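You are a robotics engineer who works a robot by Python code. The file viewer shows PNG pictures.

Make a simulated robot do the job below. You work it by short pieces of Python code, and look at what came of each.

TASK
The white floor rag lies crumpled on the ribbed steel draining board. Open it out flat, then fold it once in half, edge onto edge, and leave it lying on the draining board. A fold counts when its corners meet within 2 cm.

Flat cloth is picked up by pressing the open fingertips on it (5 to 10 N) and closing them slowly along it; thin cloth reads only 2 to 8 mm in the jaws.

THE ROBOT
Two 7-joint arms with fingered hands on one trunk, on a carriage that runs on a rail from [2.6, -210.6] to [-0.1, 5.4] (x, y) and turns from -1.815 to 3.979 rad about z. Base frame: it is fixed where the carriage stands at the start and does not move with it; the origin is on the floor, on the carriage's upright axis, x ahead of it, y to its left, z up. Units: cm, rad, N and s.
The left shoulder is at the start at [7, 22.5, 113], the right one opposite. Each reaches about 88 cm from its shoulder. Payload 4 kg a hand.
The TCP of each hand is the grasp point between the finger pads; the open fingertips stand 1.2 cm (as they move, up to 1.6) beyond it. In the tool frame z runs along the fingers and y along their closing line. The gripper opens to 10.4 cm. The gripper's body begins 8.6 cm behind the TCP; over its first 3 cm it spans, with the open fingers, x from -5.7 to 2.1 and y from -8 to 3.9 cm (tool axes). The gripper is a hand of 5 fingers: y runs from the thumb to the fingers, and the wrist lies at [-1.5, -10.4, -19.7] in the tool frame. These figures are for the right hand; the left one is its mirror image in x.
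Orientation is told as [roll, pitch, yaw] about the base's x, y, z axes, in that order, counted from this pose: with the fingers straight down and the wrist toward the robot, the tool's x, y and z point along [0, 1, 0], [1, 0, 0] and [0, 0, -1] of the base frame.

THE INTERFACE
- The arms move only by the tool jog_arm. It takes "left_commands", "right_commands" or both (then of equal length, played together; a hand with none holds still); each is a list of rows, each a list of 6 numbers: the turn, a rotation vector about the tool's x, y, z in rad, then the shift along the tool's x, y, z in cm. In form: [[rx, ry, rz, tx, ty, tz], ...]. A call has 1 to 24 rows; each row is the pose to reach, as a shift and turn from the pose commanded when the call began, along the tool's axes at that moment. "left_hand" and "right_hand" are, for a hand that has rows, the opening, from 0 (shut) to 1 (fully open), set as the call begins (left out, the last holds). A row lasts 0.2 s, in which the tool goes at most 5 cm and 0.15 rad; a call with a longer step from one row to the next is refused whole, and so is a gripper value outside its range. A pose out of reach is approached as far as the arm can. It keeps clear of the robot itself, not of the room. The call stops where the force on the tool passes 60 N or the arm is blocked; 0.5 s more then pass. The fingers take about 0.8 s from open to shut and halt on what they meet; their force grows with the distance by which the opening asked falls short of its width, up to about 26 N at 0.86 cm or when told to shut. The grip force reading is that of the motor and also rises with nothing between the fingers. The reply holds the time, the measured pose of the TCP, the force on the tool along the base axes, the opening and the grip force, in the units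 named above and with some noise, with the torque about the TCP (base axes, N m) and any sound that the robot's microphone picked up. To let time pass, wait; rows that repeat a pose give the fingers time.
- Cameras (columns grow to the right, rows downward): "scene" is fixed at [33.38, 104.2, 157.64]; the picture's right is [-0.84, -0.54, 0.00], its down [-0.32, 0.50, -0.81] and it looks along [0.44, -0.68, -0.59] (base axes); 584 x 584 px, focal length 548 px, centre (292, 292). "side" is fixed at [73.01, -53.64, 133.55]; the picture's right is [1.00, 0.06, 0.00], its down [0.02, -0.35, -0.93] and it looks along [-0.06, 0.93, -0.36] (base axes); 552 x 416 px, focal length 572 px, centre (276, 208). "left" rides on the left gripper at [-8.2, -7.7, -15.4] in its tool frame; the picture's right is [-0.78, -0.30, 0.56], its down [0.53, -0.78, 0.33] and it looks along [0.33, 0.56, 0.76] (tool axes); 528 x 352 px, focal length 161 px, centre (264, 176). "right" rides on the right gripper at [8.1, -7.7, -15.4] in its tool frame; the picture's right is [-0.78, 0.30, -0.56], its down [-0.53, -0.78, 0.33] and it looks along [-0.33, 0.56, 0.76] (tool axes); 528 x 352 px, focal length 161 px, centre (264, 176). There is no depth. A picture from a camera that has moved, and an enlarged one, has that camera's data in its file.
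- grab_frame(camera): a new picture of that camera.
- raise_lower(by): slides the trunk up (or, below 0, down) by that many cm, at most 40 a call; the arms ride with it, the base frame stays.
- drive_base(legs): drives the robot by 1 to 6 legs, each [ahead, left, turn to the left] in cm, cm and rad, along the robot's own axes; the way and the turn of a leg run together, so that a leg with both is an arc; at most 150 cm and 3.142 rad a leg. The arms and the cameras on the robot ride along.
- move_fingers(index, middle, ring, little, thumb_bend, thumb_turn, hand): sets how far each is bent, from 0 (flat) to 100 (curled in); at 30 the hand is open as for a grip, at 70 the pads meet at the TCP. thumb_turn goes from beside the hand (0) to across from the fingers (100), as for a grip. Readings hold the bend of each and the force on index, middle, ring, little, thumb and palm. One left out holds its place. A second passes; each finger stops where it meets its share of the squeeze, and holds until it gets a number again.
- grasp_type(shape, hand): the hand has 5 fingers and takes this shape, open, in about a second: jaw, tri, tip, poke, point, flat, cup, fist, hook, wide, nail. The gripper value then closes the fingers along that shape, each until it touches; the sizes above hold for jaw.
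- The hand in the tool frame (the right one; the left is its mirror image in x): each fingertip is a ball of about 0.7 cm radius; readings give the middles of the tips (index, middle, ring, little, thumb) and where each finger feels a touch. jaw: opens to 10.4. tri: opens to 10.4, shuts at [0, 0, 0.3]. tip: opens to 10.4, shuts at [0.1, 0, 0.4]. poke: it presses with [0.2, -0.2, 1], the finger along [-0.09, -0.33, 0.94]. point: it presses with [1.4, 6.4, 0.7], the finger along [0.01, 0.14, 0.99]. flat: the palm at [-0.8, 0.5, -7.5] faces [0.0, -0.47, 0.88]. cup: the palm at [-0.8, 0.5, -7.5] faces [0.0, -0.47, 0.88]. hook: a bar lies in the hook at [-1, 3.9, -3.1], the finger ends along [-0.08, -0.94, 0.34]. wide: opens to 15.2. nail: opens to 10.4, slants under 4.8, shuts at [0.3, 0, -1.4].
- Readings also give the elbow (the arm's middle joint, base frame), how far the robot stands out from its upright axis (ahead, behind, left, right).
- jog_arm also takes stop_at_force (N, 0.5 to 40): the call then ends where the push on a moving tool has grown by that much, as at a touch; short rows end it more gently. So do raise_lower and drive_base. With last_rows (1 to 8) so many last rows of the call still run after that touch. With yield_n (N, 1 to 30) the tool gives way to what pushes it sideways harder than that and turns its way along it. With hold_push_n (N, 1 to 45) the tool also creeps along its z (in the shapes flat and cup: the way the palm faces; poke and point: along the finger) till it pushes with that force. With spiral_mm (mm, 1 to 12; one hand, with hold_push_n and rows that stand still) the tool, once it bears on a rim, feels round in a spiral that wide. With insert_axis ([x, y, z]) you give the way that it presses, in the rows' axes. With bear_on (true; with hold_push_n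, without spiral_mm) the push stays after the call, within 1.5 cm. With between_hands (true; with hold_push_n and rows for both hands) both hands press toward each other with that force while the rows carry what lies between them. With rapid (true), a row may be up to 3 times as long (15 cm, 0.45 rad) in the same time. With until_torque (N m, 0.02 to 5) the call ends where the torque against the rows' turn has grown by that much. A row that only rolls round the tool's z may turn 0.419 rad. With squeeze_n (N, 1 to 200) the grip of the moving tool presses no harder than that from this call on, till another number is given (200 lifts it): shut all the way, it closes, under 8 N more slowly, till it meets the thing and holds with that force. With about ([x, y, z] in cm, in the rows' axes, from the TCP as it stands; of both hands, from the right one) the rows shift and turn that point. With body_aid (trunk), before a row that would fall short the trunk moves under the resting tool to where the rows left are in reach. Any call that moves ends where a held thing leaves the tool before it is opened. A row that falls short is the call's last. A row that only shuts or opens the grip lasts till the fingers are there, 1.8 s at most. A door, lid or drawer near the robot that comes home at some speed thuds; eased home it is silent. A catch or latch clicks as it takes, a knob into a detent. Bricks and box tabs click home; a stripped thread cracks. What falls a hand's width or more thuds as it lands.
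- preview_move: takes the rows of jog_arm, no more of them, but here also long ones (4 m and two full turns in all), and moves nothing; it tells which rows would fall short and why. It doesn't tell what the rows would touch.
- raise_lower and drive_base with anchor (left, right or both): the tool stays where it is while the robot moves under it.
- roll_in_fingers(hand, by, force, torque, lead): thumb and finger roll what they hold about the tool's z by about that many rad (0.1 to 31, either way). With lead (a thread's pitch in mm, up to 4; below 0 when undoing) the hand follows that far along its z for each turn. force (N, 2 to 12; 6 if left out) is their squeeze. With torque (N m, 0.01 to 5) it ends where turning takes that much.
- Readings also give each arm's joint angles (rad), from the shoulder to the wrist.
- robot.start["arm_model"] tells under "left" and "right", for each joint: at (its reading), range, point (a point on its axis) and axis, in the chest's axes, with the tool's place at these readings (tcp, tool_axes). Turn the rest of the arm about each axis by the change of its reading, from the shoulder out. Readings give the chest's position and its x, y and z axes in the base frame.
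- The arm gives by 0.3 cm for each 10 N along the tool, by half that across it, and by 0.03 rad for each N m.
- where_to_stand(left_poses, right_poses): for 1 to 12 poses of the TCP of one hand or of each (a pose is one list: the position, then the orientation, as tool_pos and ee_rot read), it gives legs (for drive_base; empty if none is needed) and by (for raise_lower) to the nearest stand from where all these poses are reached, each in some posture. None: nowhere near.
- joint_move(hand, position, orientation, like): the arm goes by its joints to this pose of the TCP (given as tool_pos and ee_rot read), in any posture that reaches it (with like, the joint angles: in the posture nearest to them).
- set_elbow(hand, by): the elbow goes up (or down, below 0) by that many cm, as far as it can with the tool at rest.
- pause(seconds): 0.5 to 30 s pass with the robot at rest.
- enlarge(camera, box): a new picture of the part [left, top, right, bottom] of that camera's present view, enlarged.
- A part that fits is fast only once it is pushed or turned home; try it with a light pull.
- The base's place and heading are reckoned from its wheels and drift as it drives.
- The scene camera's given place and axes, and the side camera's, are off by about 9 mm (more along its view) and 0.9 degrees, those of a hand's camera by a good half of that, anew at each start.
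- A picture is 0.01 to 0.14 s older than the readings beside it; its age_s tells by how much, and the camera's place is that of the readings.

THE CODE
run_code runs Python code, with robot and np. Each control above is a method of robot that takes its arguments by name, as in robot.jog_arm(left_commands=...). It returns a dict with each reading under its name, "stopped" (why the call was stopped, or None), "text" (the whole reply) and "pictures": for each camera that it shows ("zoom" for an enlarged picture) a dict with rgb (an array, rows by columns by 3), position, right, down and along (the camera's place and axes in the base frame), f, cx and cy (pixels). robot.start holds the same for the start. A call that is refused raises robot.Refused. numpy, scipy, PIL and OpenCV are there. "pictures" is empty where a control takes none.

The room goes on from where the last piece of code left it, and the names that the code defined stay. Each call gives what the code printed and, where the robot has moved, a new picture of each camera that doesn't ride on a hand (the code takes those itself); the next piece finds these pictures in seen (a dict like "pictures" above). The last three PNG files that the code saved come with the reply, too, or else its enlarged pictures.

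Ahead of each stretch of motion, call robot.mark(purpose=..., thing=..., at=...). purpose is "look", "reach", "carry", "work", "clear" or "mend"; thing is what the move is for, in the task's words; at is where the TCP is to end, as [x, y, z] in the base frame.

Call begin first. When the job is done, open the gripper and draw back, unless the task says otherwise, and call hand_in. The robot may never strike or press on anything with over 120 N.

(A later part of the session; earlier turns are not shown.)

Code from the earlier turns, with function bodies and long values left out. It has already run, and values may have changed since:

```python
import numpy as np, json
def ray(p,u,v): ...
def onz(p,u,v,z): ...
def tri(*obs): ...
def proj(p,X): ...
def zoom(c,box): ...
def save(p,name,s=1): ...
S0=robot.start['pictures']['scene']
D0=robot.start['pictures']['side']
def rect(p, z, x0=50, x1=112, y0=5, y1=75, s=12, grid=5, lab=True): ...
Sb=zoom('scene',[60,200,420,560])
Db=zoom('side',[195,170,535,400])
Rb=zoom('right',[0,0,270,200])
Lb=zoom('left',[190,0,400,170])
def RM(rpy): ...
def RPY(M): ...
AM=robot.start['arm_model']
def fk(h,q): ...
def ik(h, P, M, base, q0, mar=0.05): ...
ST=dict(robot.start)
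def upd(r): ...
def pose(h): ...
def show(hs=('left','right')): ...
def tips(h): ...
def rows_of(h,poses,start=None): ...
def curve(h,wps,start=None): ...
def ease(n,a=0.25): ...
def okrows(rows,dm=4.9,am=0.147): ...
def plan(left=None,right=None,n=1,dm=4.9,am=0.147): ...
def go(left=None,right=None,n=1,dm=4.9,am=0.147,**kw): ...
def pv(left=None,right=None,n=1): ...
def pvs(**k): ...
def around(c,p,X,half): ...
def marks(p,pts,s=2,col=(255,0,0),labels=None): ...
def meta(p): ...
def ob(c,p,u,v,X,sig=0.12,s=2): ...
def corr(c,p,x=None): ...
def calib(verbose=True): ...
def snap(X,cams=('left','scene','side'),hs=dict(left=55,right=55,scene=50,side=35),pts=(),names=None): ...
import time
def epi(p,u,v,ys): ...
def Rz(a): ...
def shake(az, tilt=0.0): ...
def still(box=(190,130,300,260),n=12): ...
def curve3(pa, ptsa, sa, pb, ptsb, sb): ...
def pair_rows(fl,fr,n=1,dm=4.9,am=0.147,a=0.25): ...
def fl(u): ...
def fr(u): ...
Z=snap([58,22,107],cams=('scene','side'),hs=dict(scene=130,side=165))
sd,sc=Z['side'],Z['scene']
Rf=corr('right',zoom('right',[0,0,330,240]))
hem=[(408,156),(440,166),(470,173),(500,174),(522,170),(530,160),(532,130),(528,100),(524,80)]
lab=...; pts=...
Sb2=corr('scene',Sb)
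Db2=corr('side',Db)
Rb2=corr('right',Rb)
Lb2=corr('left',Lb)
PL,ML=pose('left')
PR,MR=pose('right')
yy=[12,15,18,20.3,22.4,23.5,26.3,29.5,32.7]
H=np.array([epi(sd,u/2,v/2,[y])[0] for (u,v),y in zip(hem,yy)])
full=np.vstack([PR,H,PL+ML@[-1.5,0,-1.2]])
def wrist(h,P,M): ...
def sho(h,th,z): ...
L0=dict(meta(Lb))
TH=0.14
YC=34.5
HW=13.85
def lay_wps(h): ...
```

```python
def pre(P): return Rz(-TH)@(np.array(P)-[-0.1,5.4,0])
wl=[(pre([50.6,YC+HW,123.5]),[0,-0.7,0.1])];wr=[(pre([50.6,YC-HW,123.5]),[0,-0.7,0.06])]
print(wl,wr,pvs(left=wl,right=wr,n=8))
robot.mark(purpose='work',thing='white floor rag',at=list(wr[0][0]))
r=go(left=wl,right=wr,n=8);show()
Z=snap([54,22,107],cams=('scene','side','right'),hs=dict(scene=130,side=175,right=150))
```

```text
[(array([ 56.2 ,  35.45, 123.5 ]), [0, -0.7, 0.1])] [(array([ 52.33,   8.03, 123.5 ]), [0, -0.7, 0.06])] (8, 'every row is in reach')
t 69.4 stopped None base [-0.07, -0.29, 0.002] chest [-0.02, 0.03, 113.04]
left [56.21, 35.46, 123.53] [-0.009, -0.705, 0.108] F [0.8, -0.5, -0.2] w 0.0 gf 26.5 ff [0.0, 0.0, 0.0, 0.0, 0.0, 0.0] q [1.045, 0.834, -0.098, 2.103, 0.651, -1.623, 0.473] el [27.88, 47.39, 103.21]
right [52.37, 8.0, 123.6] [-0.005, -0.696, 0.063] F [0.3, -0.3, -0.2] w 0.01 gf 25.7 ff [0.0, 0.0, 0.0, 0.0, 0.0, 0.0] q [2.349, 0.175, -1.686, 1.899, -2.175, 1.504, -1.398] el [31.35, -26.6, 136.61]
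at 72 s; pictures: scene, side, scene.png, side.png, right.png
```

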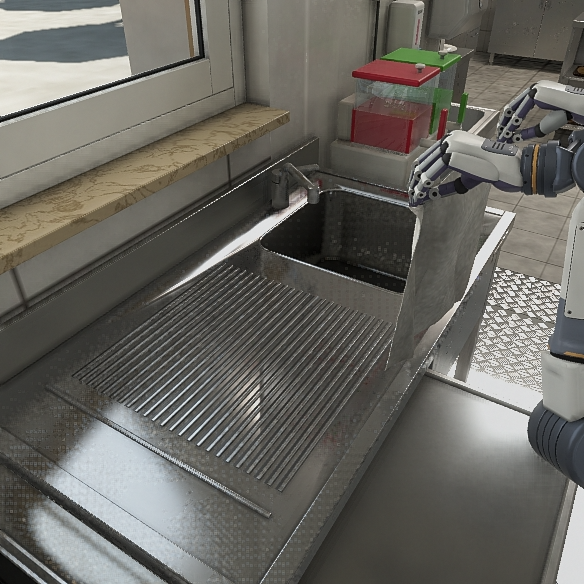

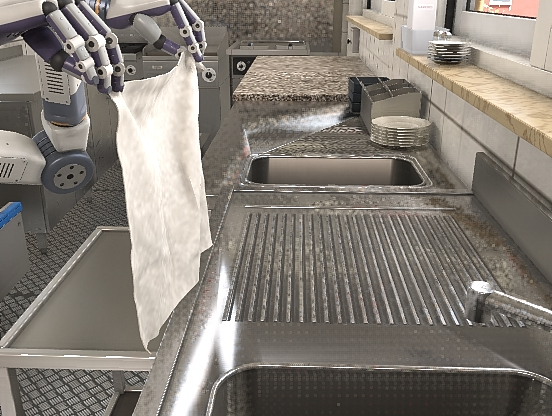

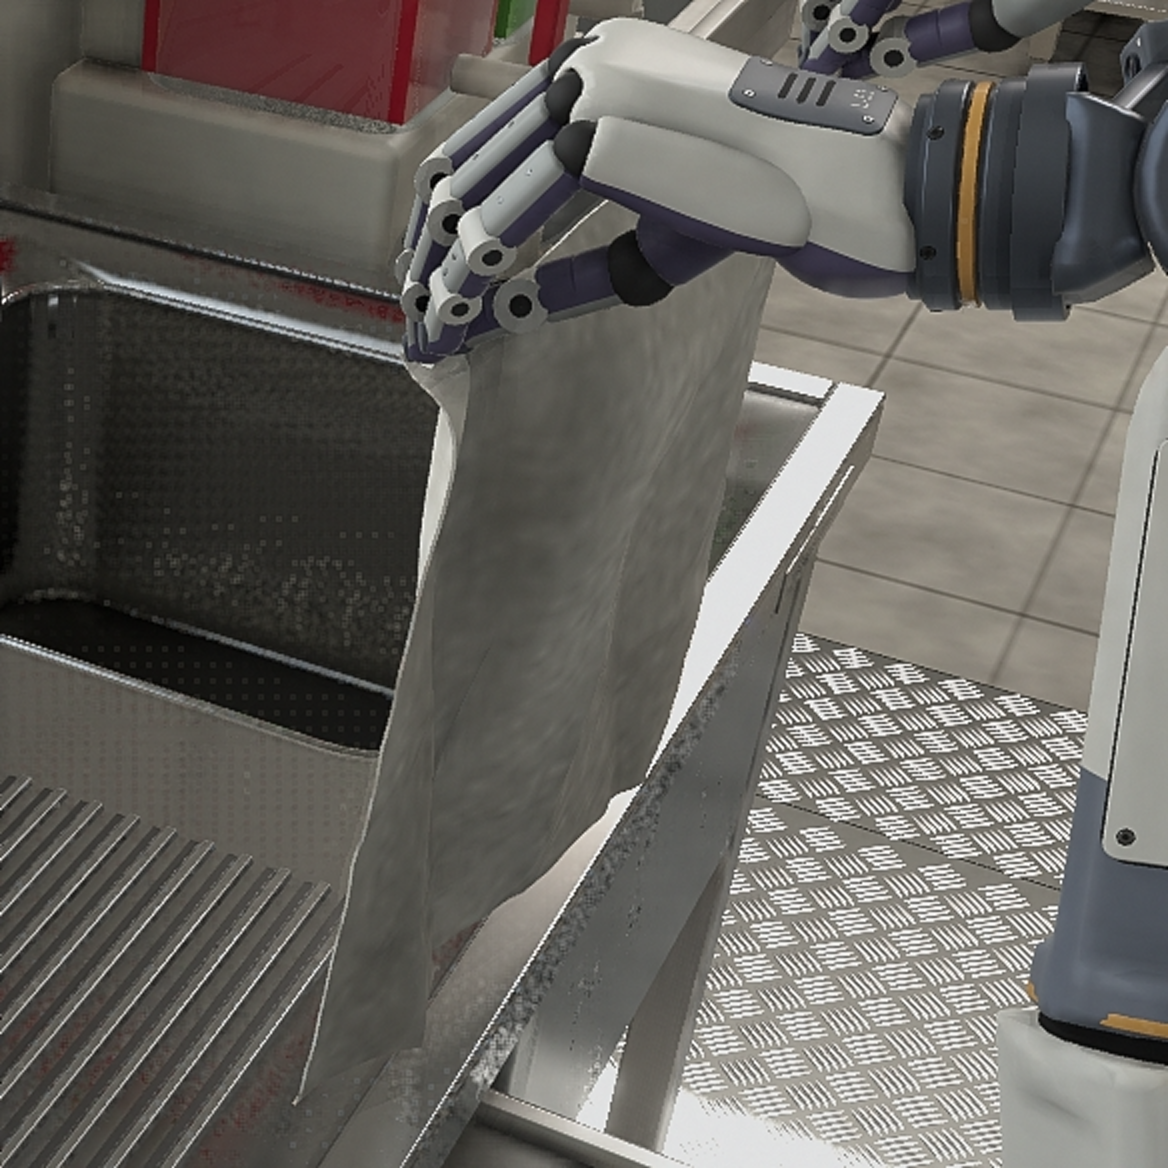

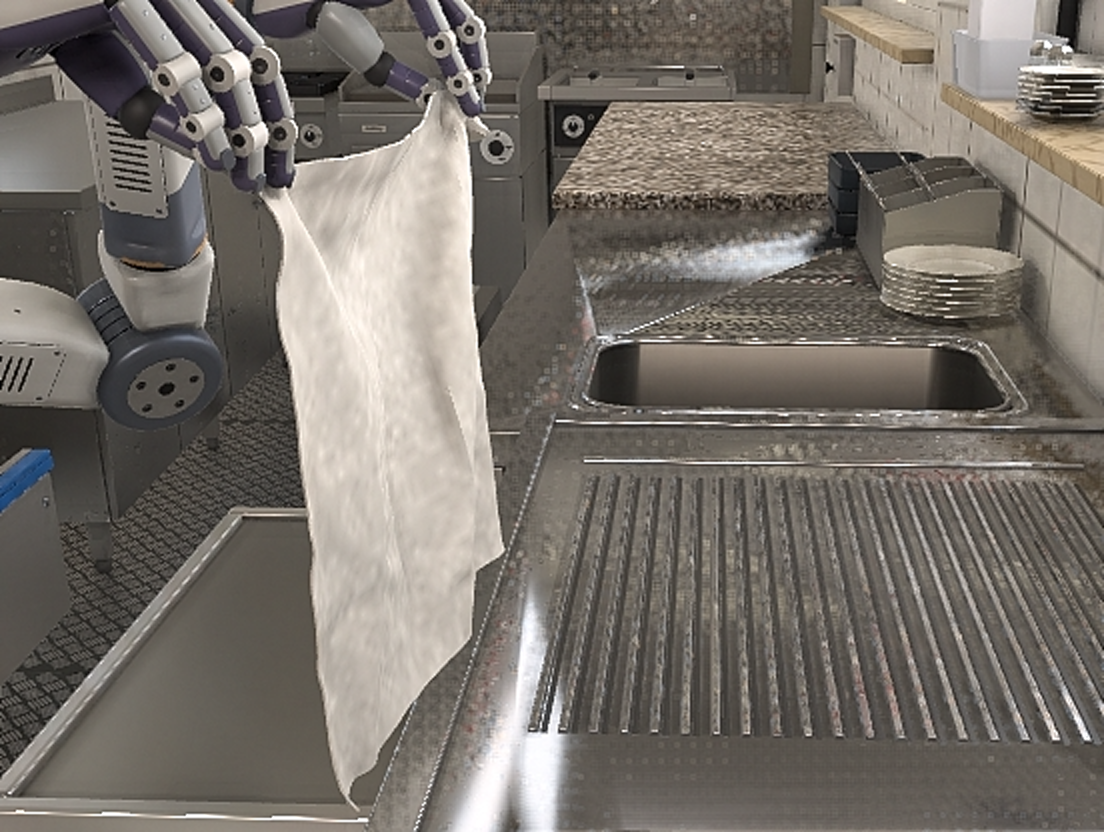

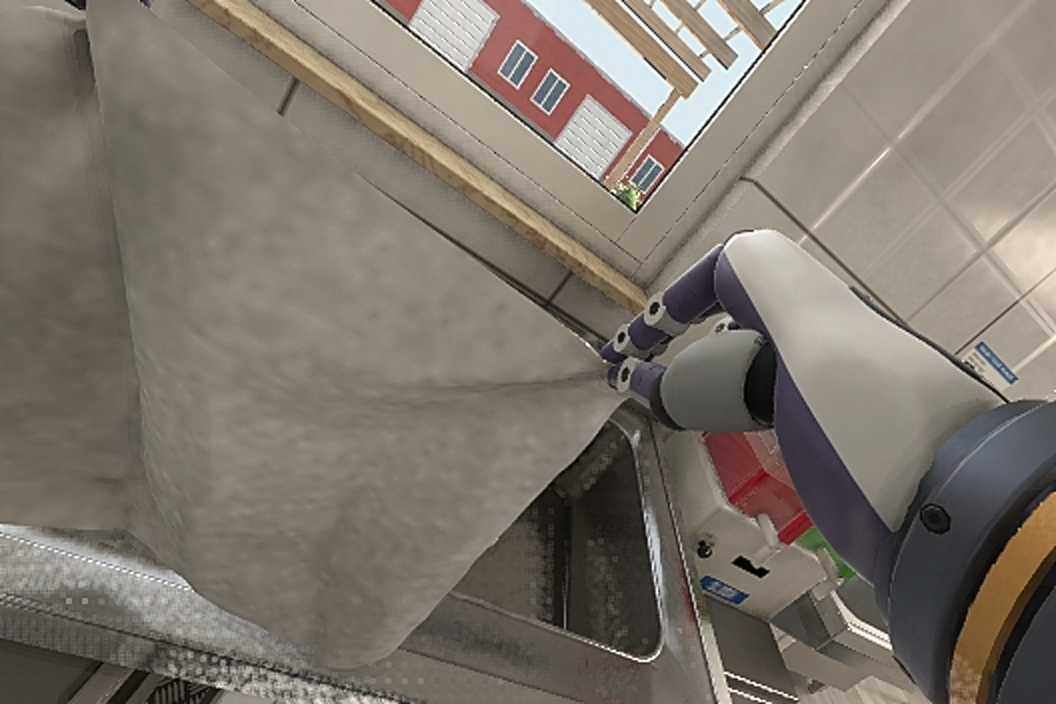

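```python
robot.mark(purpose='carry',thing='white floor rag',at=[50.6,20.65,123.5])
r=upd(robot.drive_base(legs=[[0.3,5.4,0.14]]));show();print(r['text'][-300:])
```

```text
t 73.6 stopped None base [0.04, 5.52, 0.139] chest [-0.09, 5.33, 113.07]
left [50.71, 48.32, 123.58] [-0.004, -0.704, 0.241] F [-0.1, -0.4, -1.1] w 0.0 gf 26.2 ff [0.1, 0.0, 0.0, 0.0, 0.1, 0.0] q [1.047, 0.834, -0.099, 2.101, 0.653, -1.623, 0.469] el [21.12, 56.41, 103.28]
right [50.53, 20.53, 123.77] [-0.003, -0.697, 0.201] F [0.2, -0.2, -0.7] w 0.01 gf 26.1 ff [0.0, 0.0, 0.0, 0.0, 0.1, 0.1] q [2.349, 0.175, -1.686, 1.899, -2.176, 1.506, -1.398] el [34.32, -16.63, 136.81]
06, -1.398]
right_elbow: [34.32, -16.63, 136.81]
trunk travel left (down, up): [-62.6, 31.4]
robot x, y, heading: [0.04, 5.52, 0.139]
stands out: [58.0, 42.9, 55.5, 237.6]
chest position: [-0.09, 5.33, 113.07]
chest axes: [[0.9902, 0.1397, 0.0002], [-0.1397, 0.9902, 0.0005], [-0.0001, -0.0005, 1.0]]
at 74 s; pictures: scene, side
```

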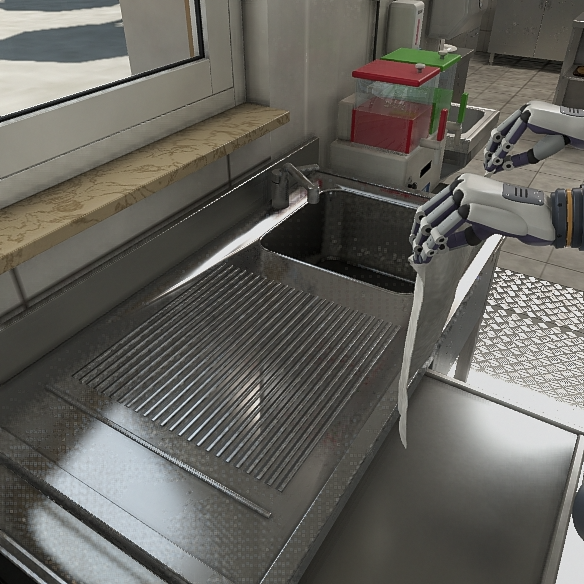

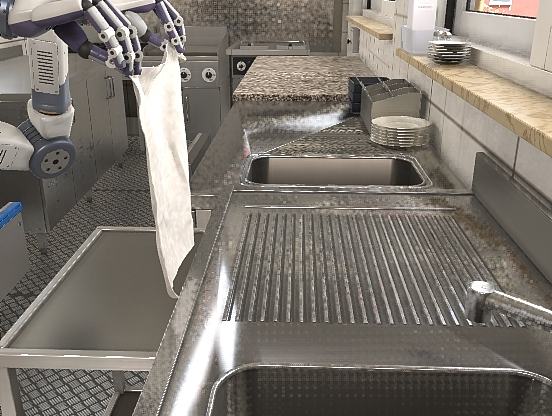

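```python
def lay(h,X=87.3,zend=89.4,pit=-0.74):
    s=1 if h=='left' else -1;y=YC+s*(HW+0.1);yw=0.22 if h=='left' else 0.24
    return [([x,y,z],[0,p,yw]) for x,z,p in ((53.5,114.2,-0.7),(64,108,-0.7),(74,100.5,-0.7),(81.5,93.6,-0.72),(X,zend,pit))]
for X in (85,86,87.3):
    p=plan(left=lay('left',X),right=lay('right',X),n=22);print(X,robot.preview_move(**p)['text'][:600])
time.sleep(1.5)
Z=snap([51,35,97],cams=('scene','side'),hs=dict(scene=90,side=80))
```

```text
85 every row is in reach
left fingertips at the last pose, as now bent (base frame): [[85.6, 48.2, 89.2], [85.2, 49.6, 89.2], [84.5, 51.3, 89.2], [83.4, 52.7, 90.3], [84.8, 48.7, 88.7]]
right fingertips at the last pose, as now bent (base frame): [[85.3, 21.2, 89.1], [86.1, 20.1, 89.1], [85.8, 17.7, 89.3], [85.4, 16.2, 90.3], [85.0, 20.4, 88.8]]
86 every row is in reach
left fingertips at the last pose, as now bent (base frame): [[86.6, 48.2, 89.2], [86.2, 49.6, 89.2], [85.5, 51.3, 89.2], [84.4, 52.7, 90.3], [85.8, 48.7, 88.7]]
right fingertips at the last pose, as now bent (base frame): [[86.3, 21.2, 89.1], [87.0, 20.1, 89.1], [86.8, 17.7, 89.3], [86.4, 16.2, 90.3], [86.0, 20.4, 88.8]]
87.3 left hand would fall short: row 22 (row 22: the arm is stretched; short by 0.9 cm and 0.0 rad; the last pose is in reach with the trunk moved by -5.0 cm; with body_aid the robot looks for a place from which the rows are in reach)
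right hand would fall short: row 22 (row 22: joint 4 at its end (1 is at the shoulder); short by 0.6 cm and 0.0 rad; the last pose is in reach with the trunk moved by -5.0 cm; with body_aid the robot looks for a place from which the rows are in reach)
left fingertips at the last pose, as now bent (base frame): [[87.9, 48.2, 89.2], [87.5, 49.6, 89.2], [86.8, 51.3, 89.2
at 76 s; pictures: scene, side, scene.png, side.png
```

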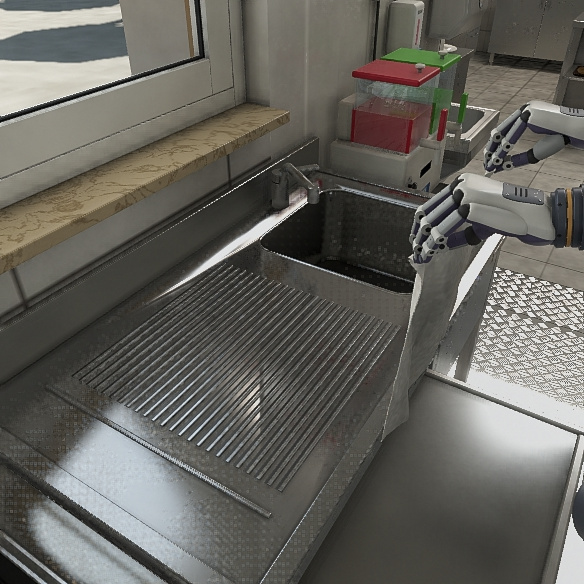

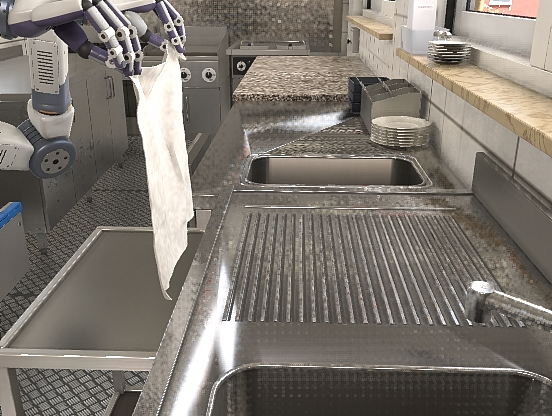

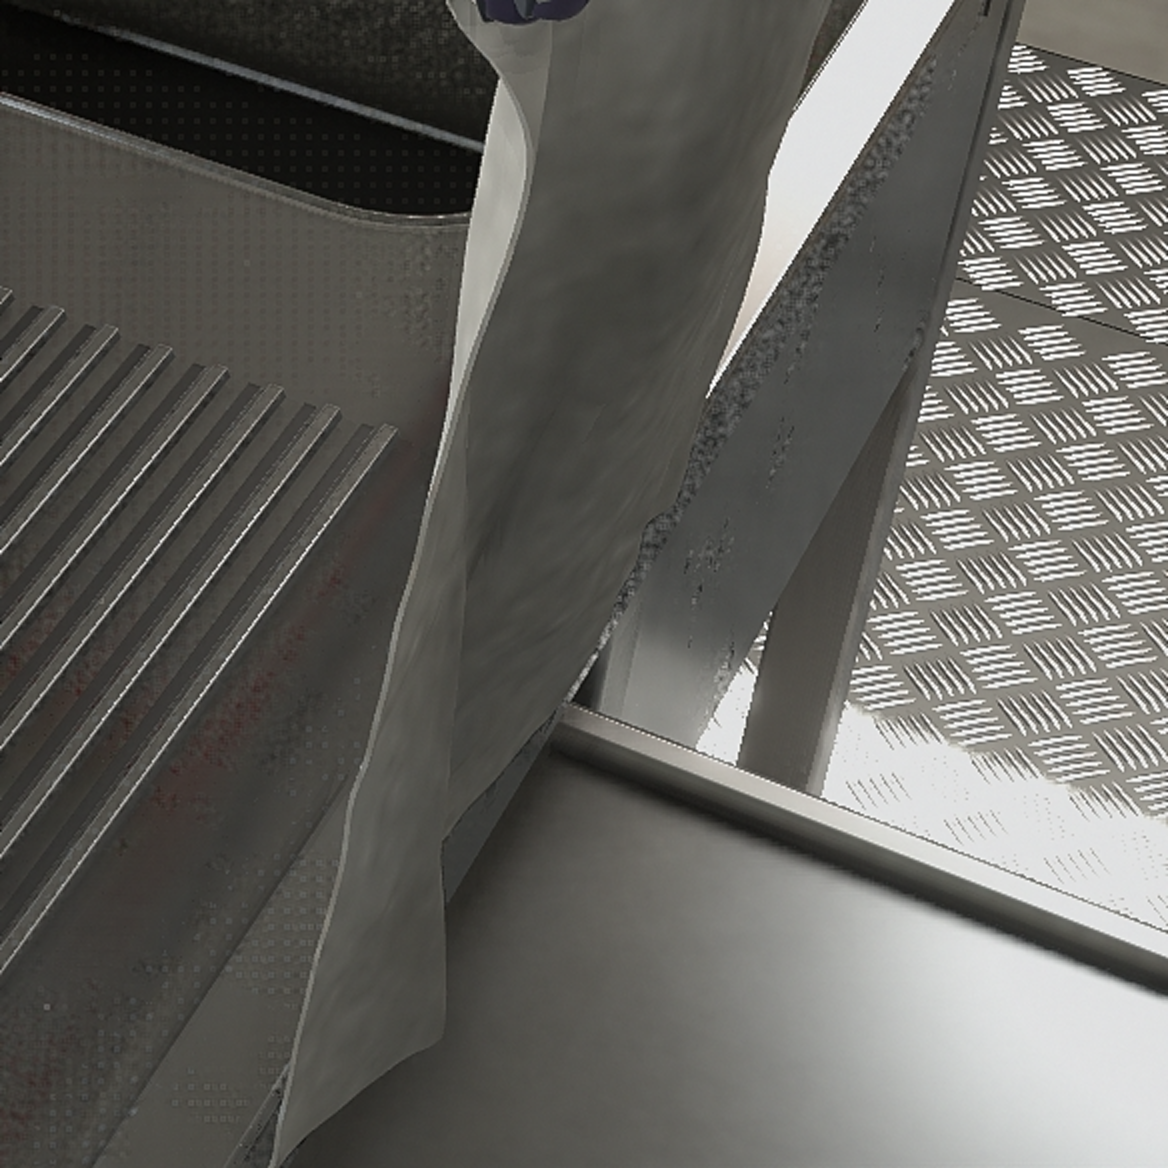

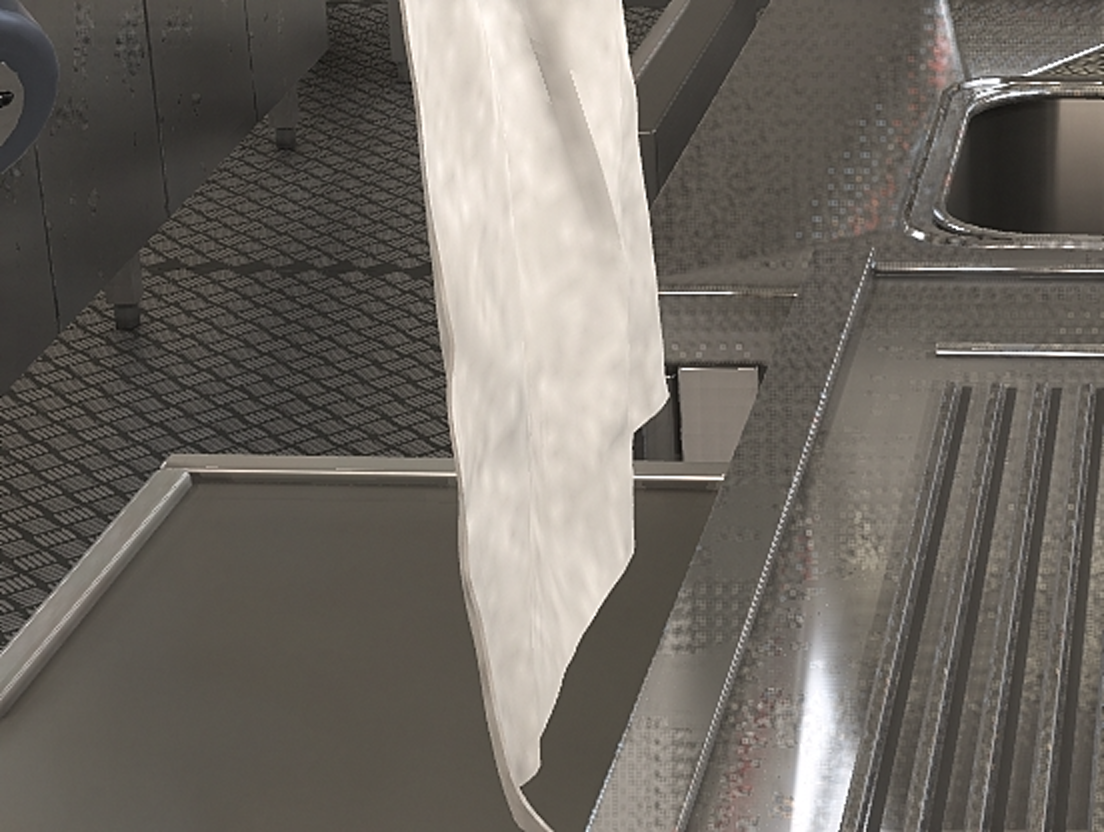

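```python
robot.mark(purpose='work',thing='white floor rag',at=[50.6,20.6,116.2])
r=upd(robot.raise_lower(by=-7.5));show()
for X,pit in ((87.3,-0.7),(87.6,-0.74),(88,-0.74),(88.3,-0.78)):
    p=plan(left=lay('left',X,pit=pit),right=lay('right',X,pit=pit),n=22);print(X,robot.preview_move(**p)['text'][:330])
```

```text
t 77.4 stopped None base [0.04, 5.54, 0.139] chest [0.01, 5.45, 105.55]
left [50.64, 48.32, 116.08] [-0.001, -0.705, 0.244] F [-0.5, -0.5, -0.1] w 0.0 gf 25.5 ff [0.0, 0.1, 0.0, 0.0, 0.0, 0.1] q [1.049, 0.834, -0.099, 2.101, 0.653, -1.623, 0.469] el [20.96, 56.24, 95.46]
right [50.68, 20.42, 116.26] [-0.005, -0.697, 0.201] F [0.6, 0.3, 0.8] w 0.01 gf 25.9 ff [0.1, 0.1, 0.0, 0.0, 0.0, 0.0] q [2.347, 0.175, -1.684, 1.897, -2.178, 1.508, -1.401] el [34.82, -16.64, 128.82]
87.3 every row is in reach
left fingertips at the last pose, as now bent (base frame): [[88.0, 47.9, 89.2], [87.5, 49.3, 89.2], [86.9, 51.0, 89.2], [85.8, 52.4, 90.3], [87.1, 48.4, 88.7]]
right fingertips at the last pose, as now bent (base frame): [[87.5, 21.4, 89.1], [88.2, 20.3, 89.1], [87.9, 17.9, 89.3], [87.5, 16.4, 90.3], [87.1
87.6 every row is in reach
left fingertips at the last pose, as now bent (base frame): [[88.3, 47.9, 89.2], [87.8, 49.4, 89.2], [87.2, 51.0, 89.2], [86.0, 52.4, 90.2], [87.4, 48.4, 88.7]]
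right fingertips at the last pose, as now bent (base frame): [[87.8, 21.4, 89.1], [88.5, 20.3, 89.1], [88.2, 17.9, 89.3], [87.8, 16.4, 90.3], [87.4
88 every row is in reach
left fingertips at the last pose, as now bent (base frame): [[88.7, 47.9, 89.2], [88.2, 49.3, 89.2], [87.6, 51.0, 89.2], [86.4, 52.4, 90.2], [87.8, 48.4, 88.7]]
right fingertips at the last pose, as now bent (base frame): [[88.2, 21.4, 89.1], [88.9, 20.3, 89.1], [88.6, 17.9, 89.3], [88.2, 16.4, 90.3], [87.8
88.3 every row is in reach
left fingertips at the last pose, as now bent (base frame): [[89.0, 47.9, 89.2], [88.5, 49.3, 89.2], [87.9, 51.0, 89.2], [86.7, 52.4, 90.2], [88.2, 48.4, 88.7]]
right fingertips at the last pose, as now bent (base frame): [[88.5, 21.4, 89.2], [89.2, 20.3, 89.2], [88.9, 17.9, 89.3], [88.5, 16.4, 90.2], [88.1
at 78 s; pictures: scene, side
```

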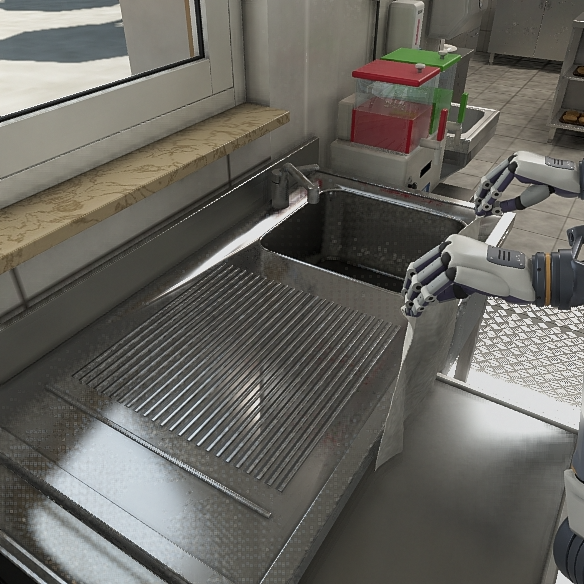

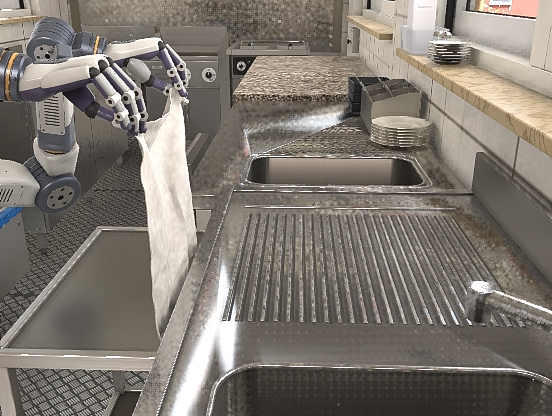

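```python
p=plan(left=lay('left',87.6,89.6,-0.72),right=lay('right',87.6,89.6,-0.72),n=22);print(robot.preview_move(**p)['text'][:60])
robot.mark(purpose='work',thing='white floor rag',at=[87.6,20.55,89.6])
r=upd(robot.jog_arm(**p));show()
Z=snap([73,35,88],cams=('scene','side','left'),hs=dict(scene=150,side=110,left=176))
```

```text
every row is in reach
left fingertips at the last pose, as n
t 83.3 stopped None base [0.04, 5.54, 0.139] chest [-0.11, 5.41, 105.43]
left [87.58, 48.41, 89.33] [-0.004, -0.721, 0.225] F [-0.4, -0.2, -0.4] w 0.0 gf 25.7 ff [0.1, 0.0, 0.0, 0.0, 0.0, 0.1] q [1.326, 0.187, -0.515, 0.288, 0.354, -0.215, 0.197] el [35.56, 38.49, 98.8]
right [87.55, 20.71, 89.46] [-0.002, -0.721, 0.24] F [0.1, -0.7, 0.3] w 0.01 gf 26.2 ff [0.0, 0.1, 0.0, 0.0, 0.0, 0.0] q [1.52, -0.162, -1.97, 0.4, -2.735, 0.431, -1.546] el [41.9, -4.05, 102.87]
at 83 s; pictures: scene, side, scene.png, side.png, left.png
```

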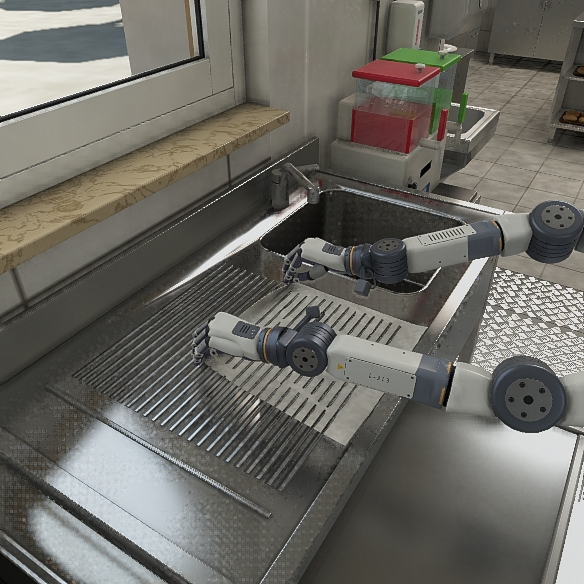

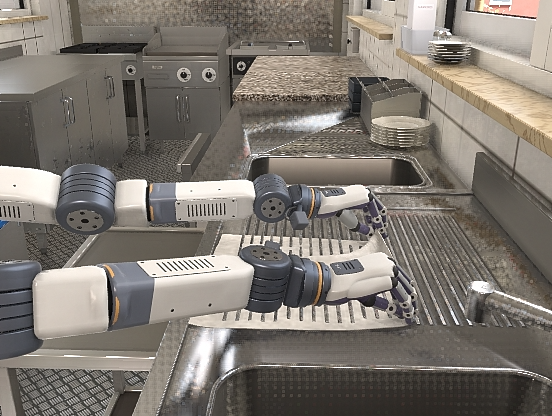

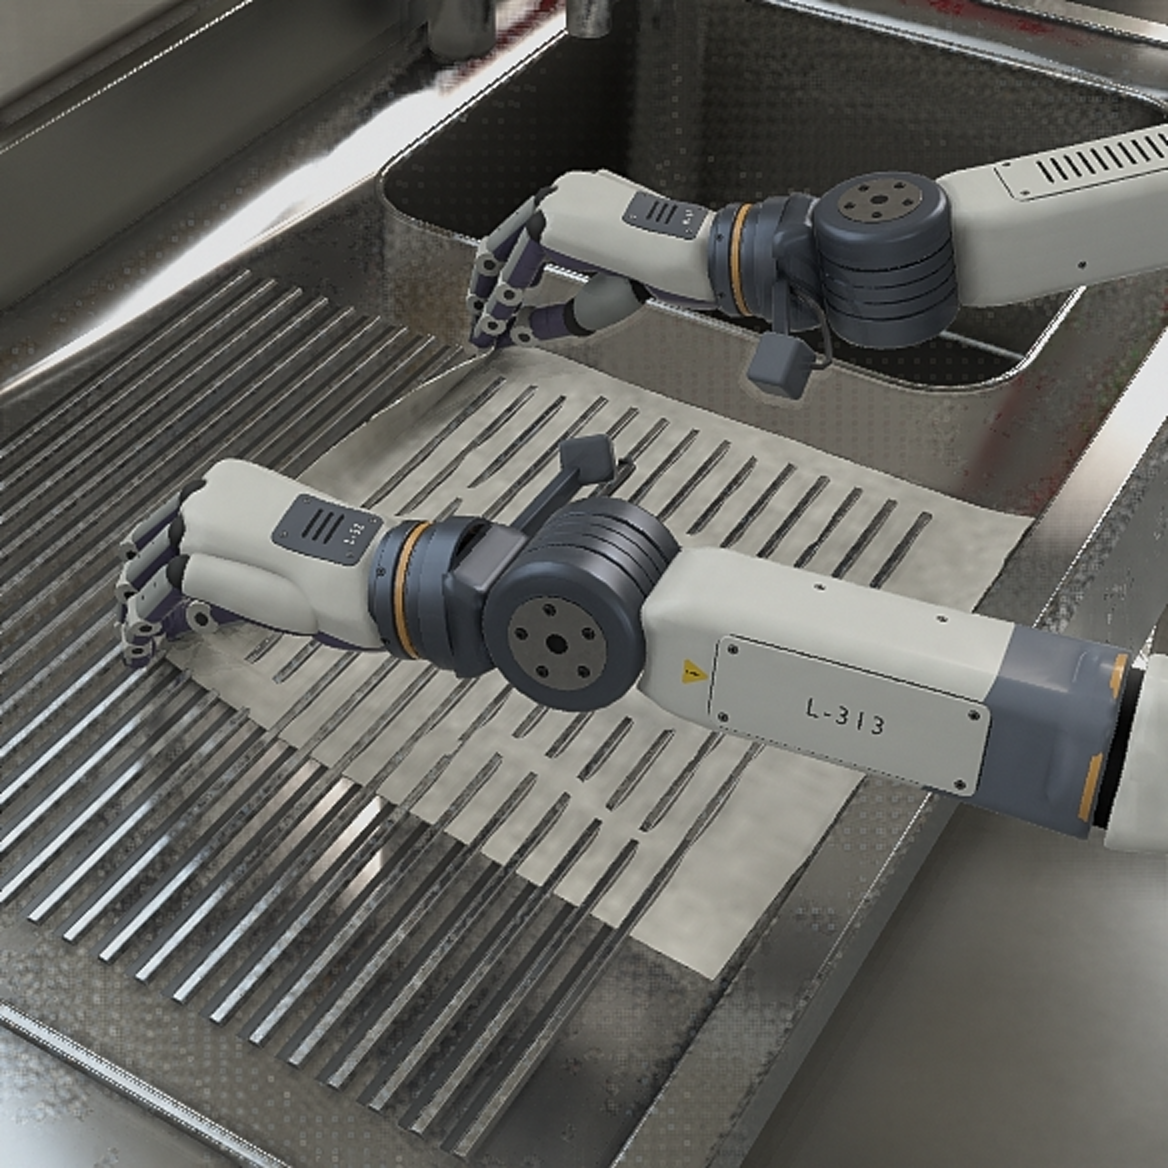

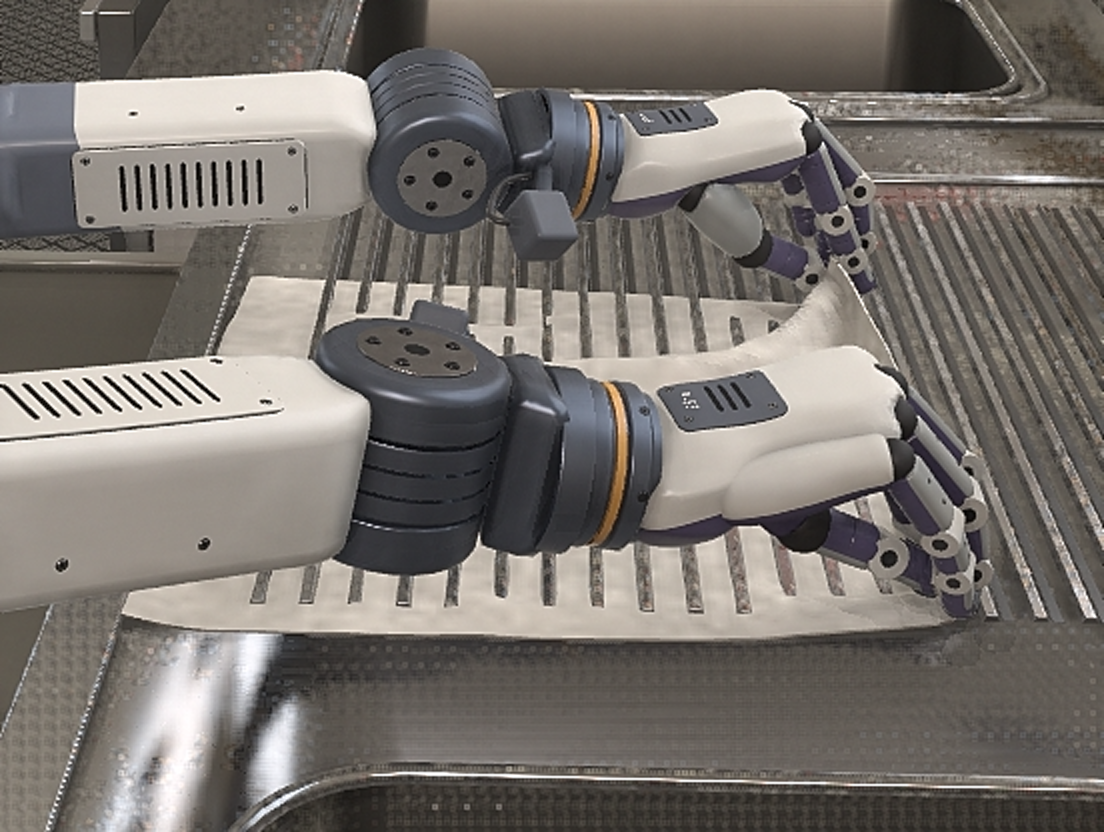

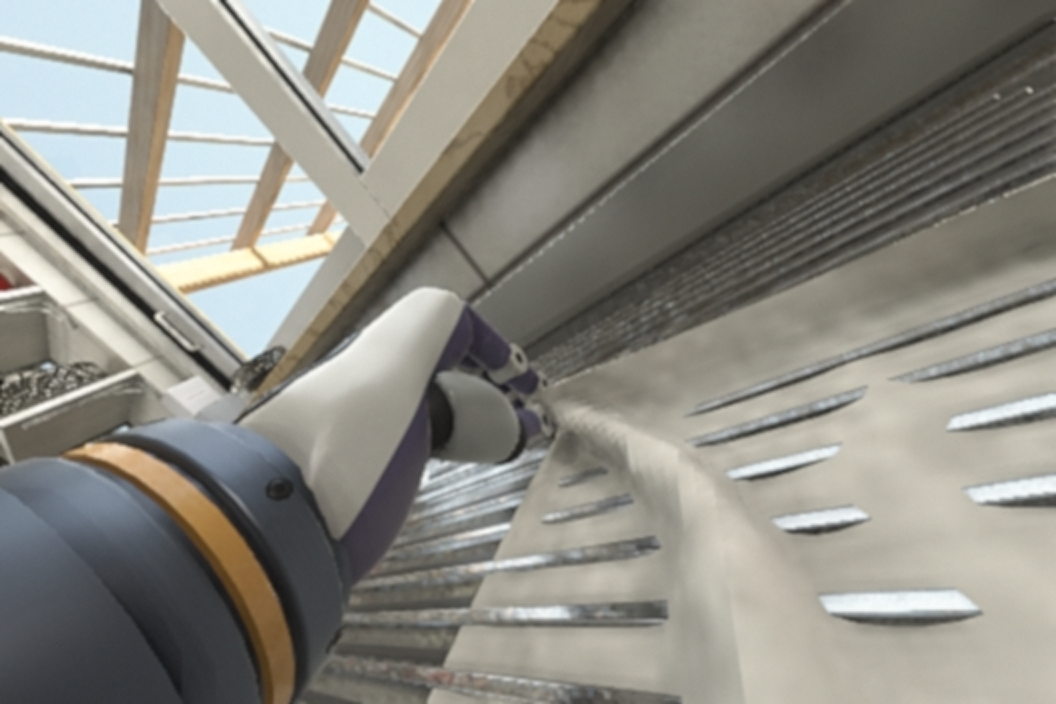

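```python
save(np.hstack([rect(Z['scene'],87.2,50,96,12,58,s=16),rect(Z['side'],87.2,50,96,12,58,s=16)]),'a.png')
sc=Z['scene'];sd=Z['side']
print('NL',tri((sc,711/2,979/2),(sd,252/2,277/2)),'NR',tri((sc,1035/2,518/2),(sd,121/2,613/2)))
PL,ML=pose('left');PR,MR=pose('right')
a=corr('scene',around('scene',corr('scene',S0),PL,35));b=corr('scene',around('scene',corr('scene',S0),PR,35))
save(np.hstack([a['rgb'],b['rgb']]),'b.png',1.3)
a=corr('side',around('side',corr('side',D0),PL,30));b=corr('side',around('side',corr('side',D0),PR,30))
save(np.hstack([a['rgb'],b['rgb']]),'c.png',1.4)
```

```text
NL (array([56.93, 51.9 , 87.27]), [0.05, 0.05]) NR (array([56.55, 18.19, 87.78]), [0.0, 0.0])
at 83 s; pictures: a.png, b.png, c.png
```

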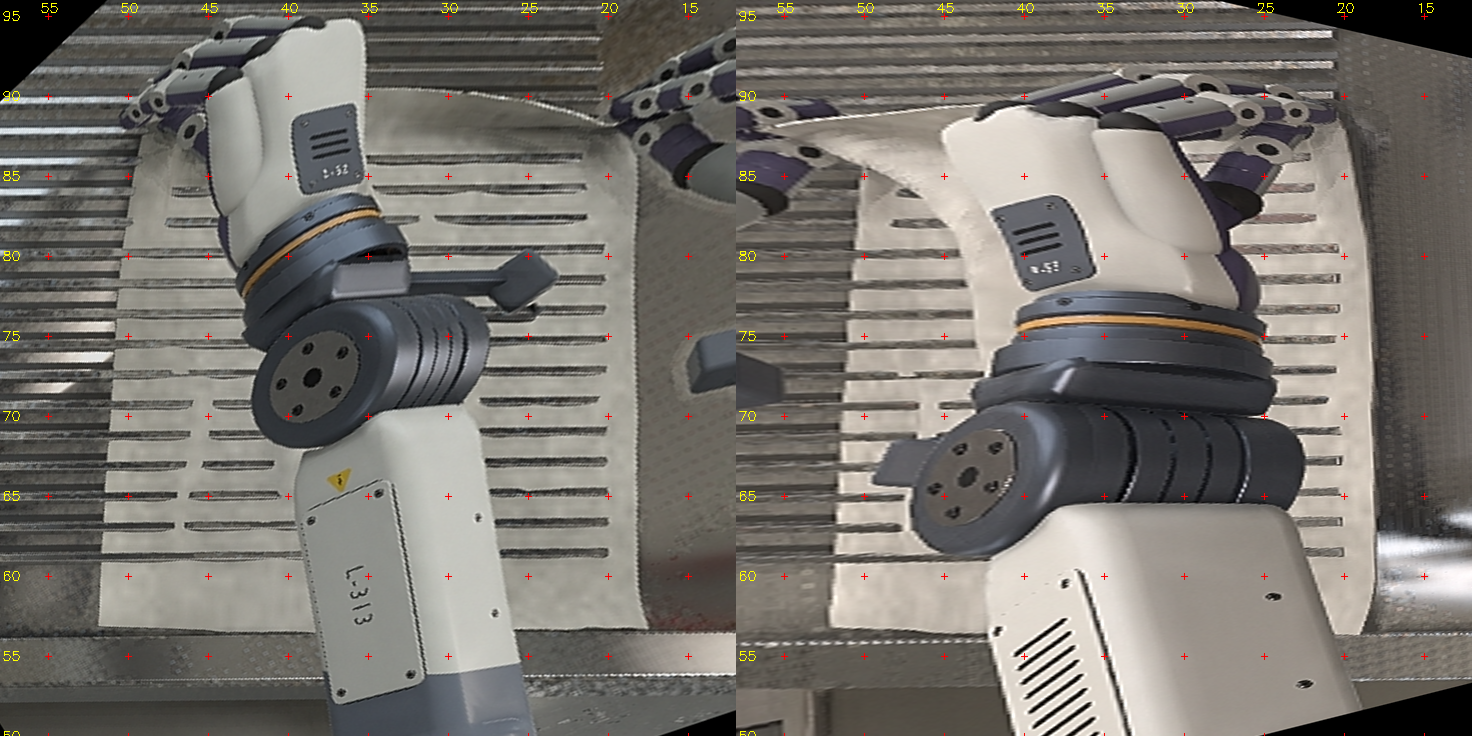

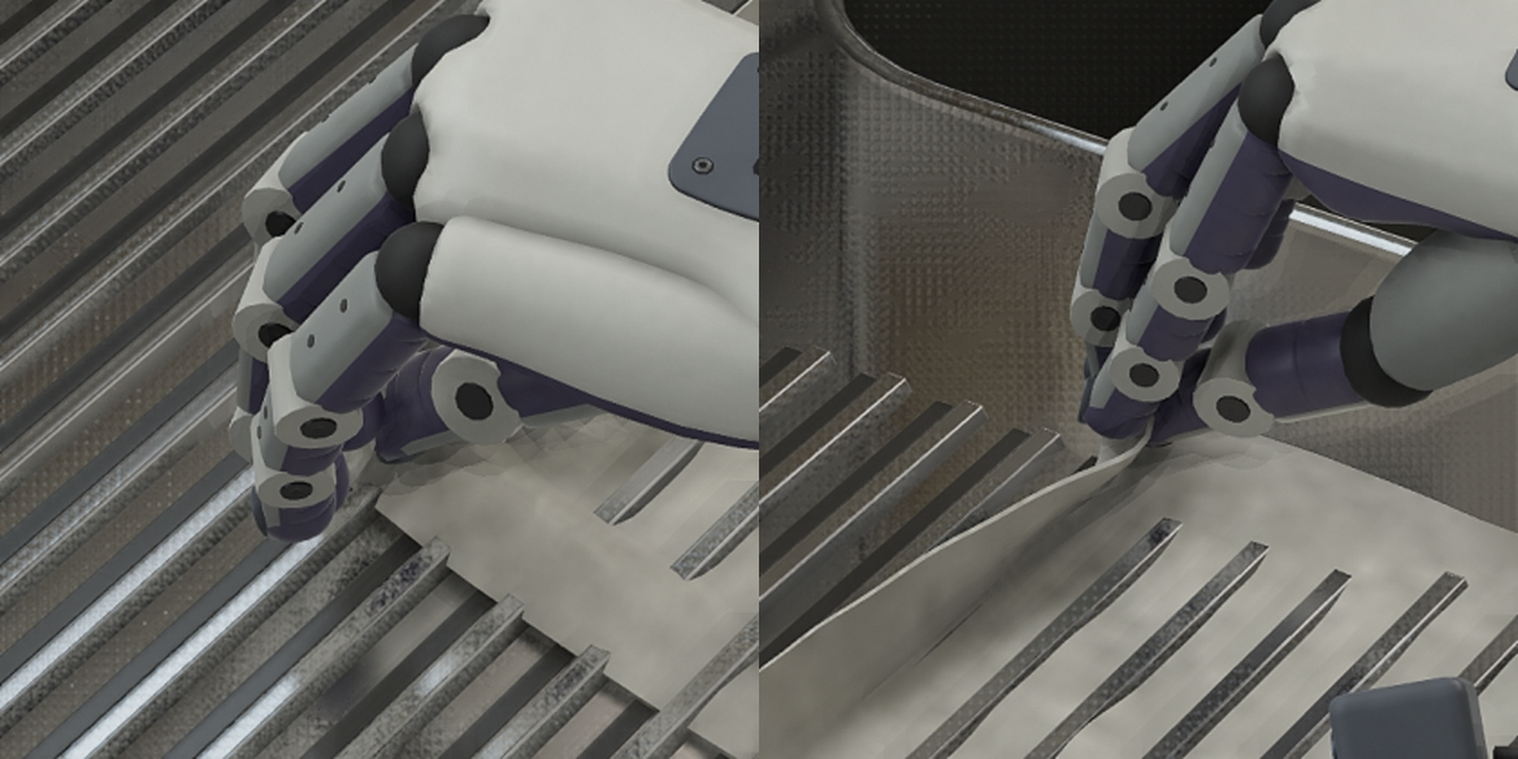

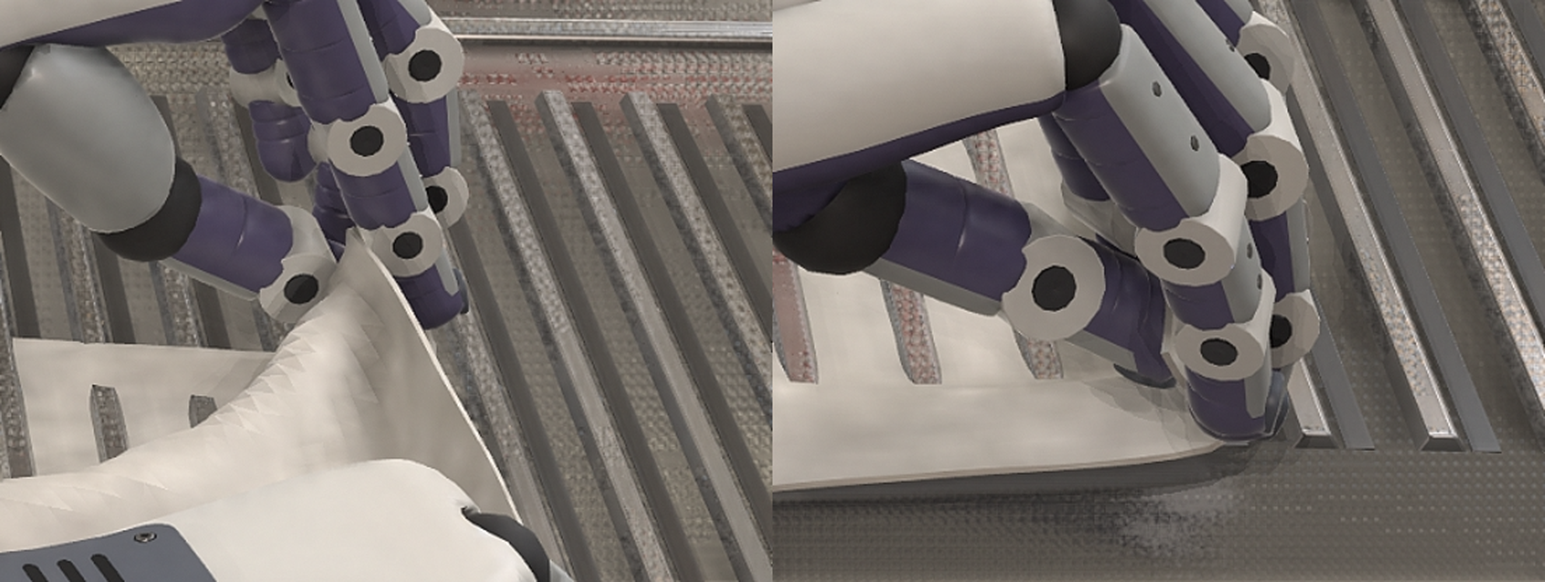

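```python
PL,ML=pose('left');PR,MR=pose('right')
robot.mark(purpose='clear',thing='white floor rag',at=list(PR+[0,0,1.3]))
r=go(left=[(PL+[0,0.3,1.3],None)],right=[(PR+[0,0,1.3],None)],n=4,left_hand=0.3,right_hand=0.3);show()
time.sleep(1)
def duo(X1,X2,hs=35,hd=30):
    out=[]
    for c,p,h in(('scene',S0,hs),('side',D0,hd)):
        a=corr(c,around(c,corr(c,p),X1,h));b=corr(c,around(c,corr(c,p),X2,h));out+=[a,b]
        save(np.hstack([a['rgb'],b['rgb']]),c+'.png',1.5)
    return out
ZZ=duo(PL,PR)
```

```text
t 84.6 stopped None base [0.04, 5.54, 0.139] chest [-0.13, 5.41, 105.43]
left [87.58, 48.66, 90.89] [-0.004, -0.721, 0.225] F [0.2, 0.3, -0.3] w 3.3 gf 0.1 ff [0.1, 0.0, 0.0, 0.0, 0.1, 0.0] q [1.335, 0.197, -0.515, 0.312, 0.368, -0.246, 0.183] el [35.65, 38.86, 99.41]
right [87.51, 20.61, 90.77] [-0.003, -0.725, 0.24] F [-1.0, -0.1, -0.4] w 3.24 gf 0.0 ff [0.1, 0.1, 0.0, 0.0, 0.0, 0.1] q [1.546, -0.15, -1.965, 0.431, -2.705, 0.449, -1.573] el [42.14, -4.42, 103.68]
at 85 s; pictures: scene, side, scene.png, side.png
```

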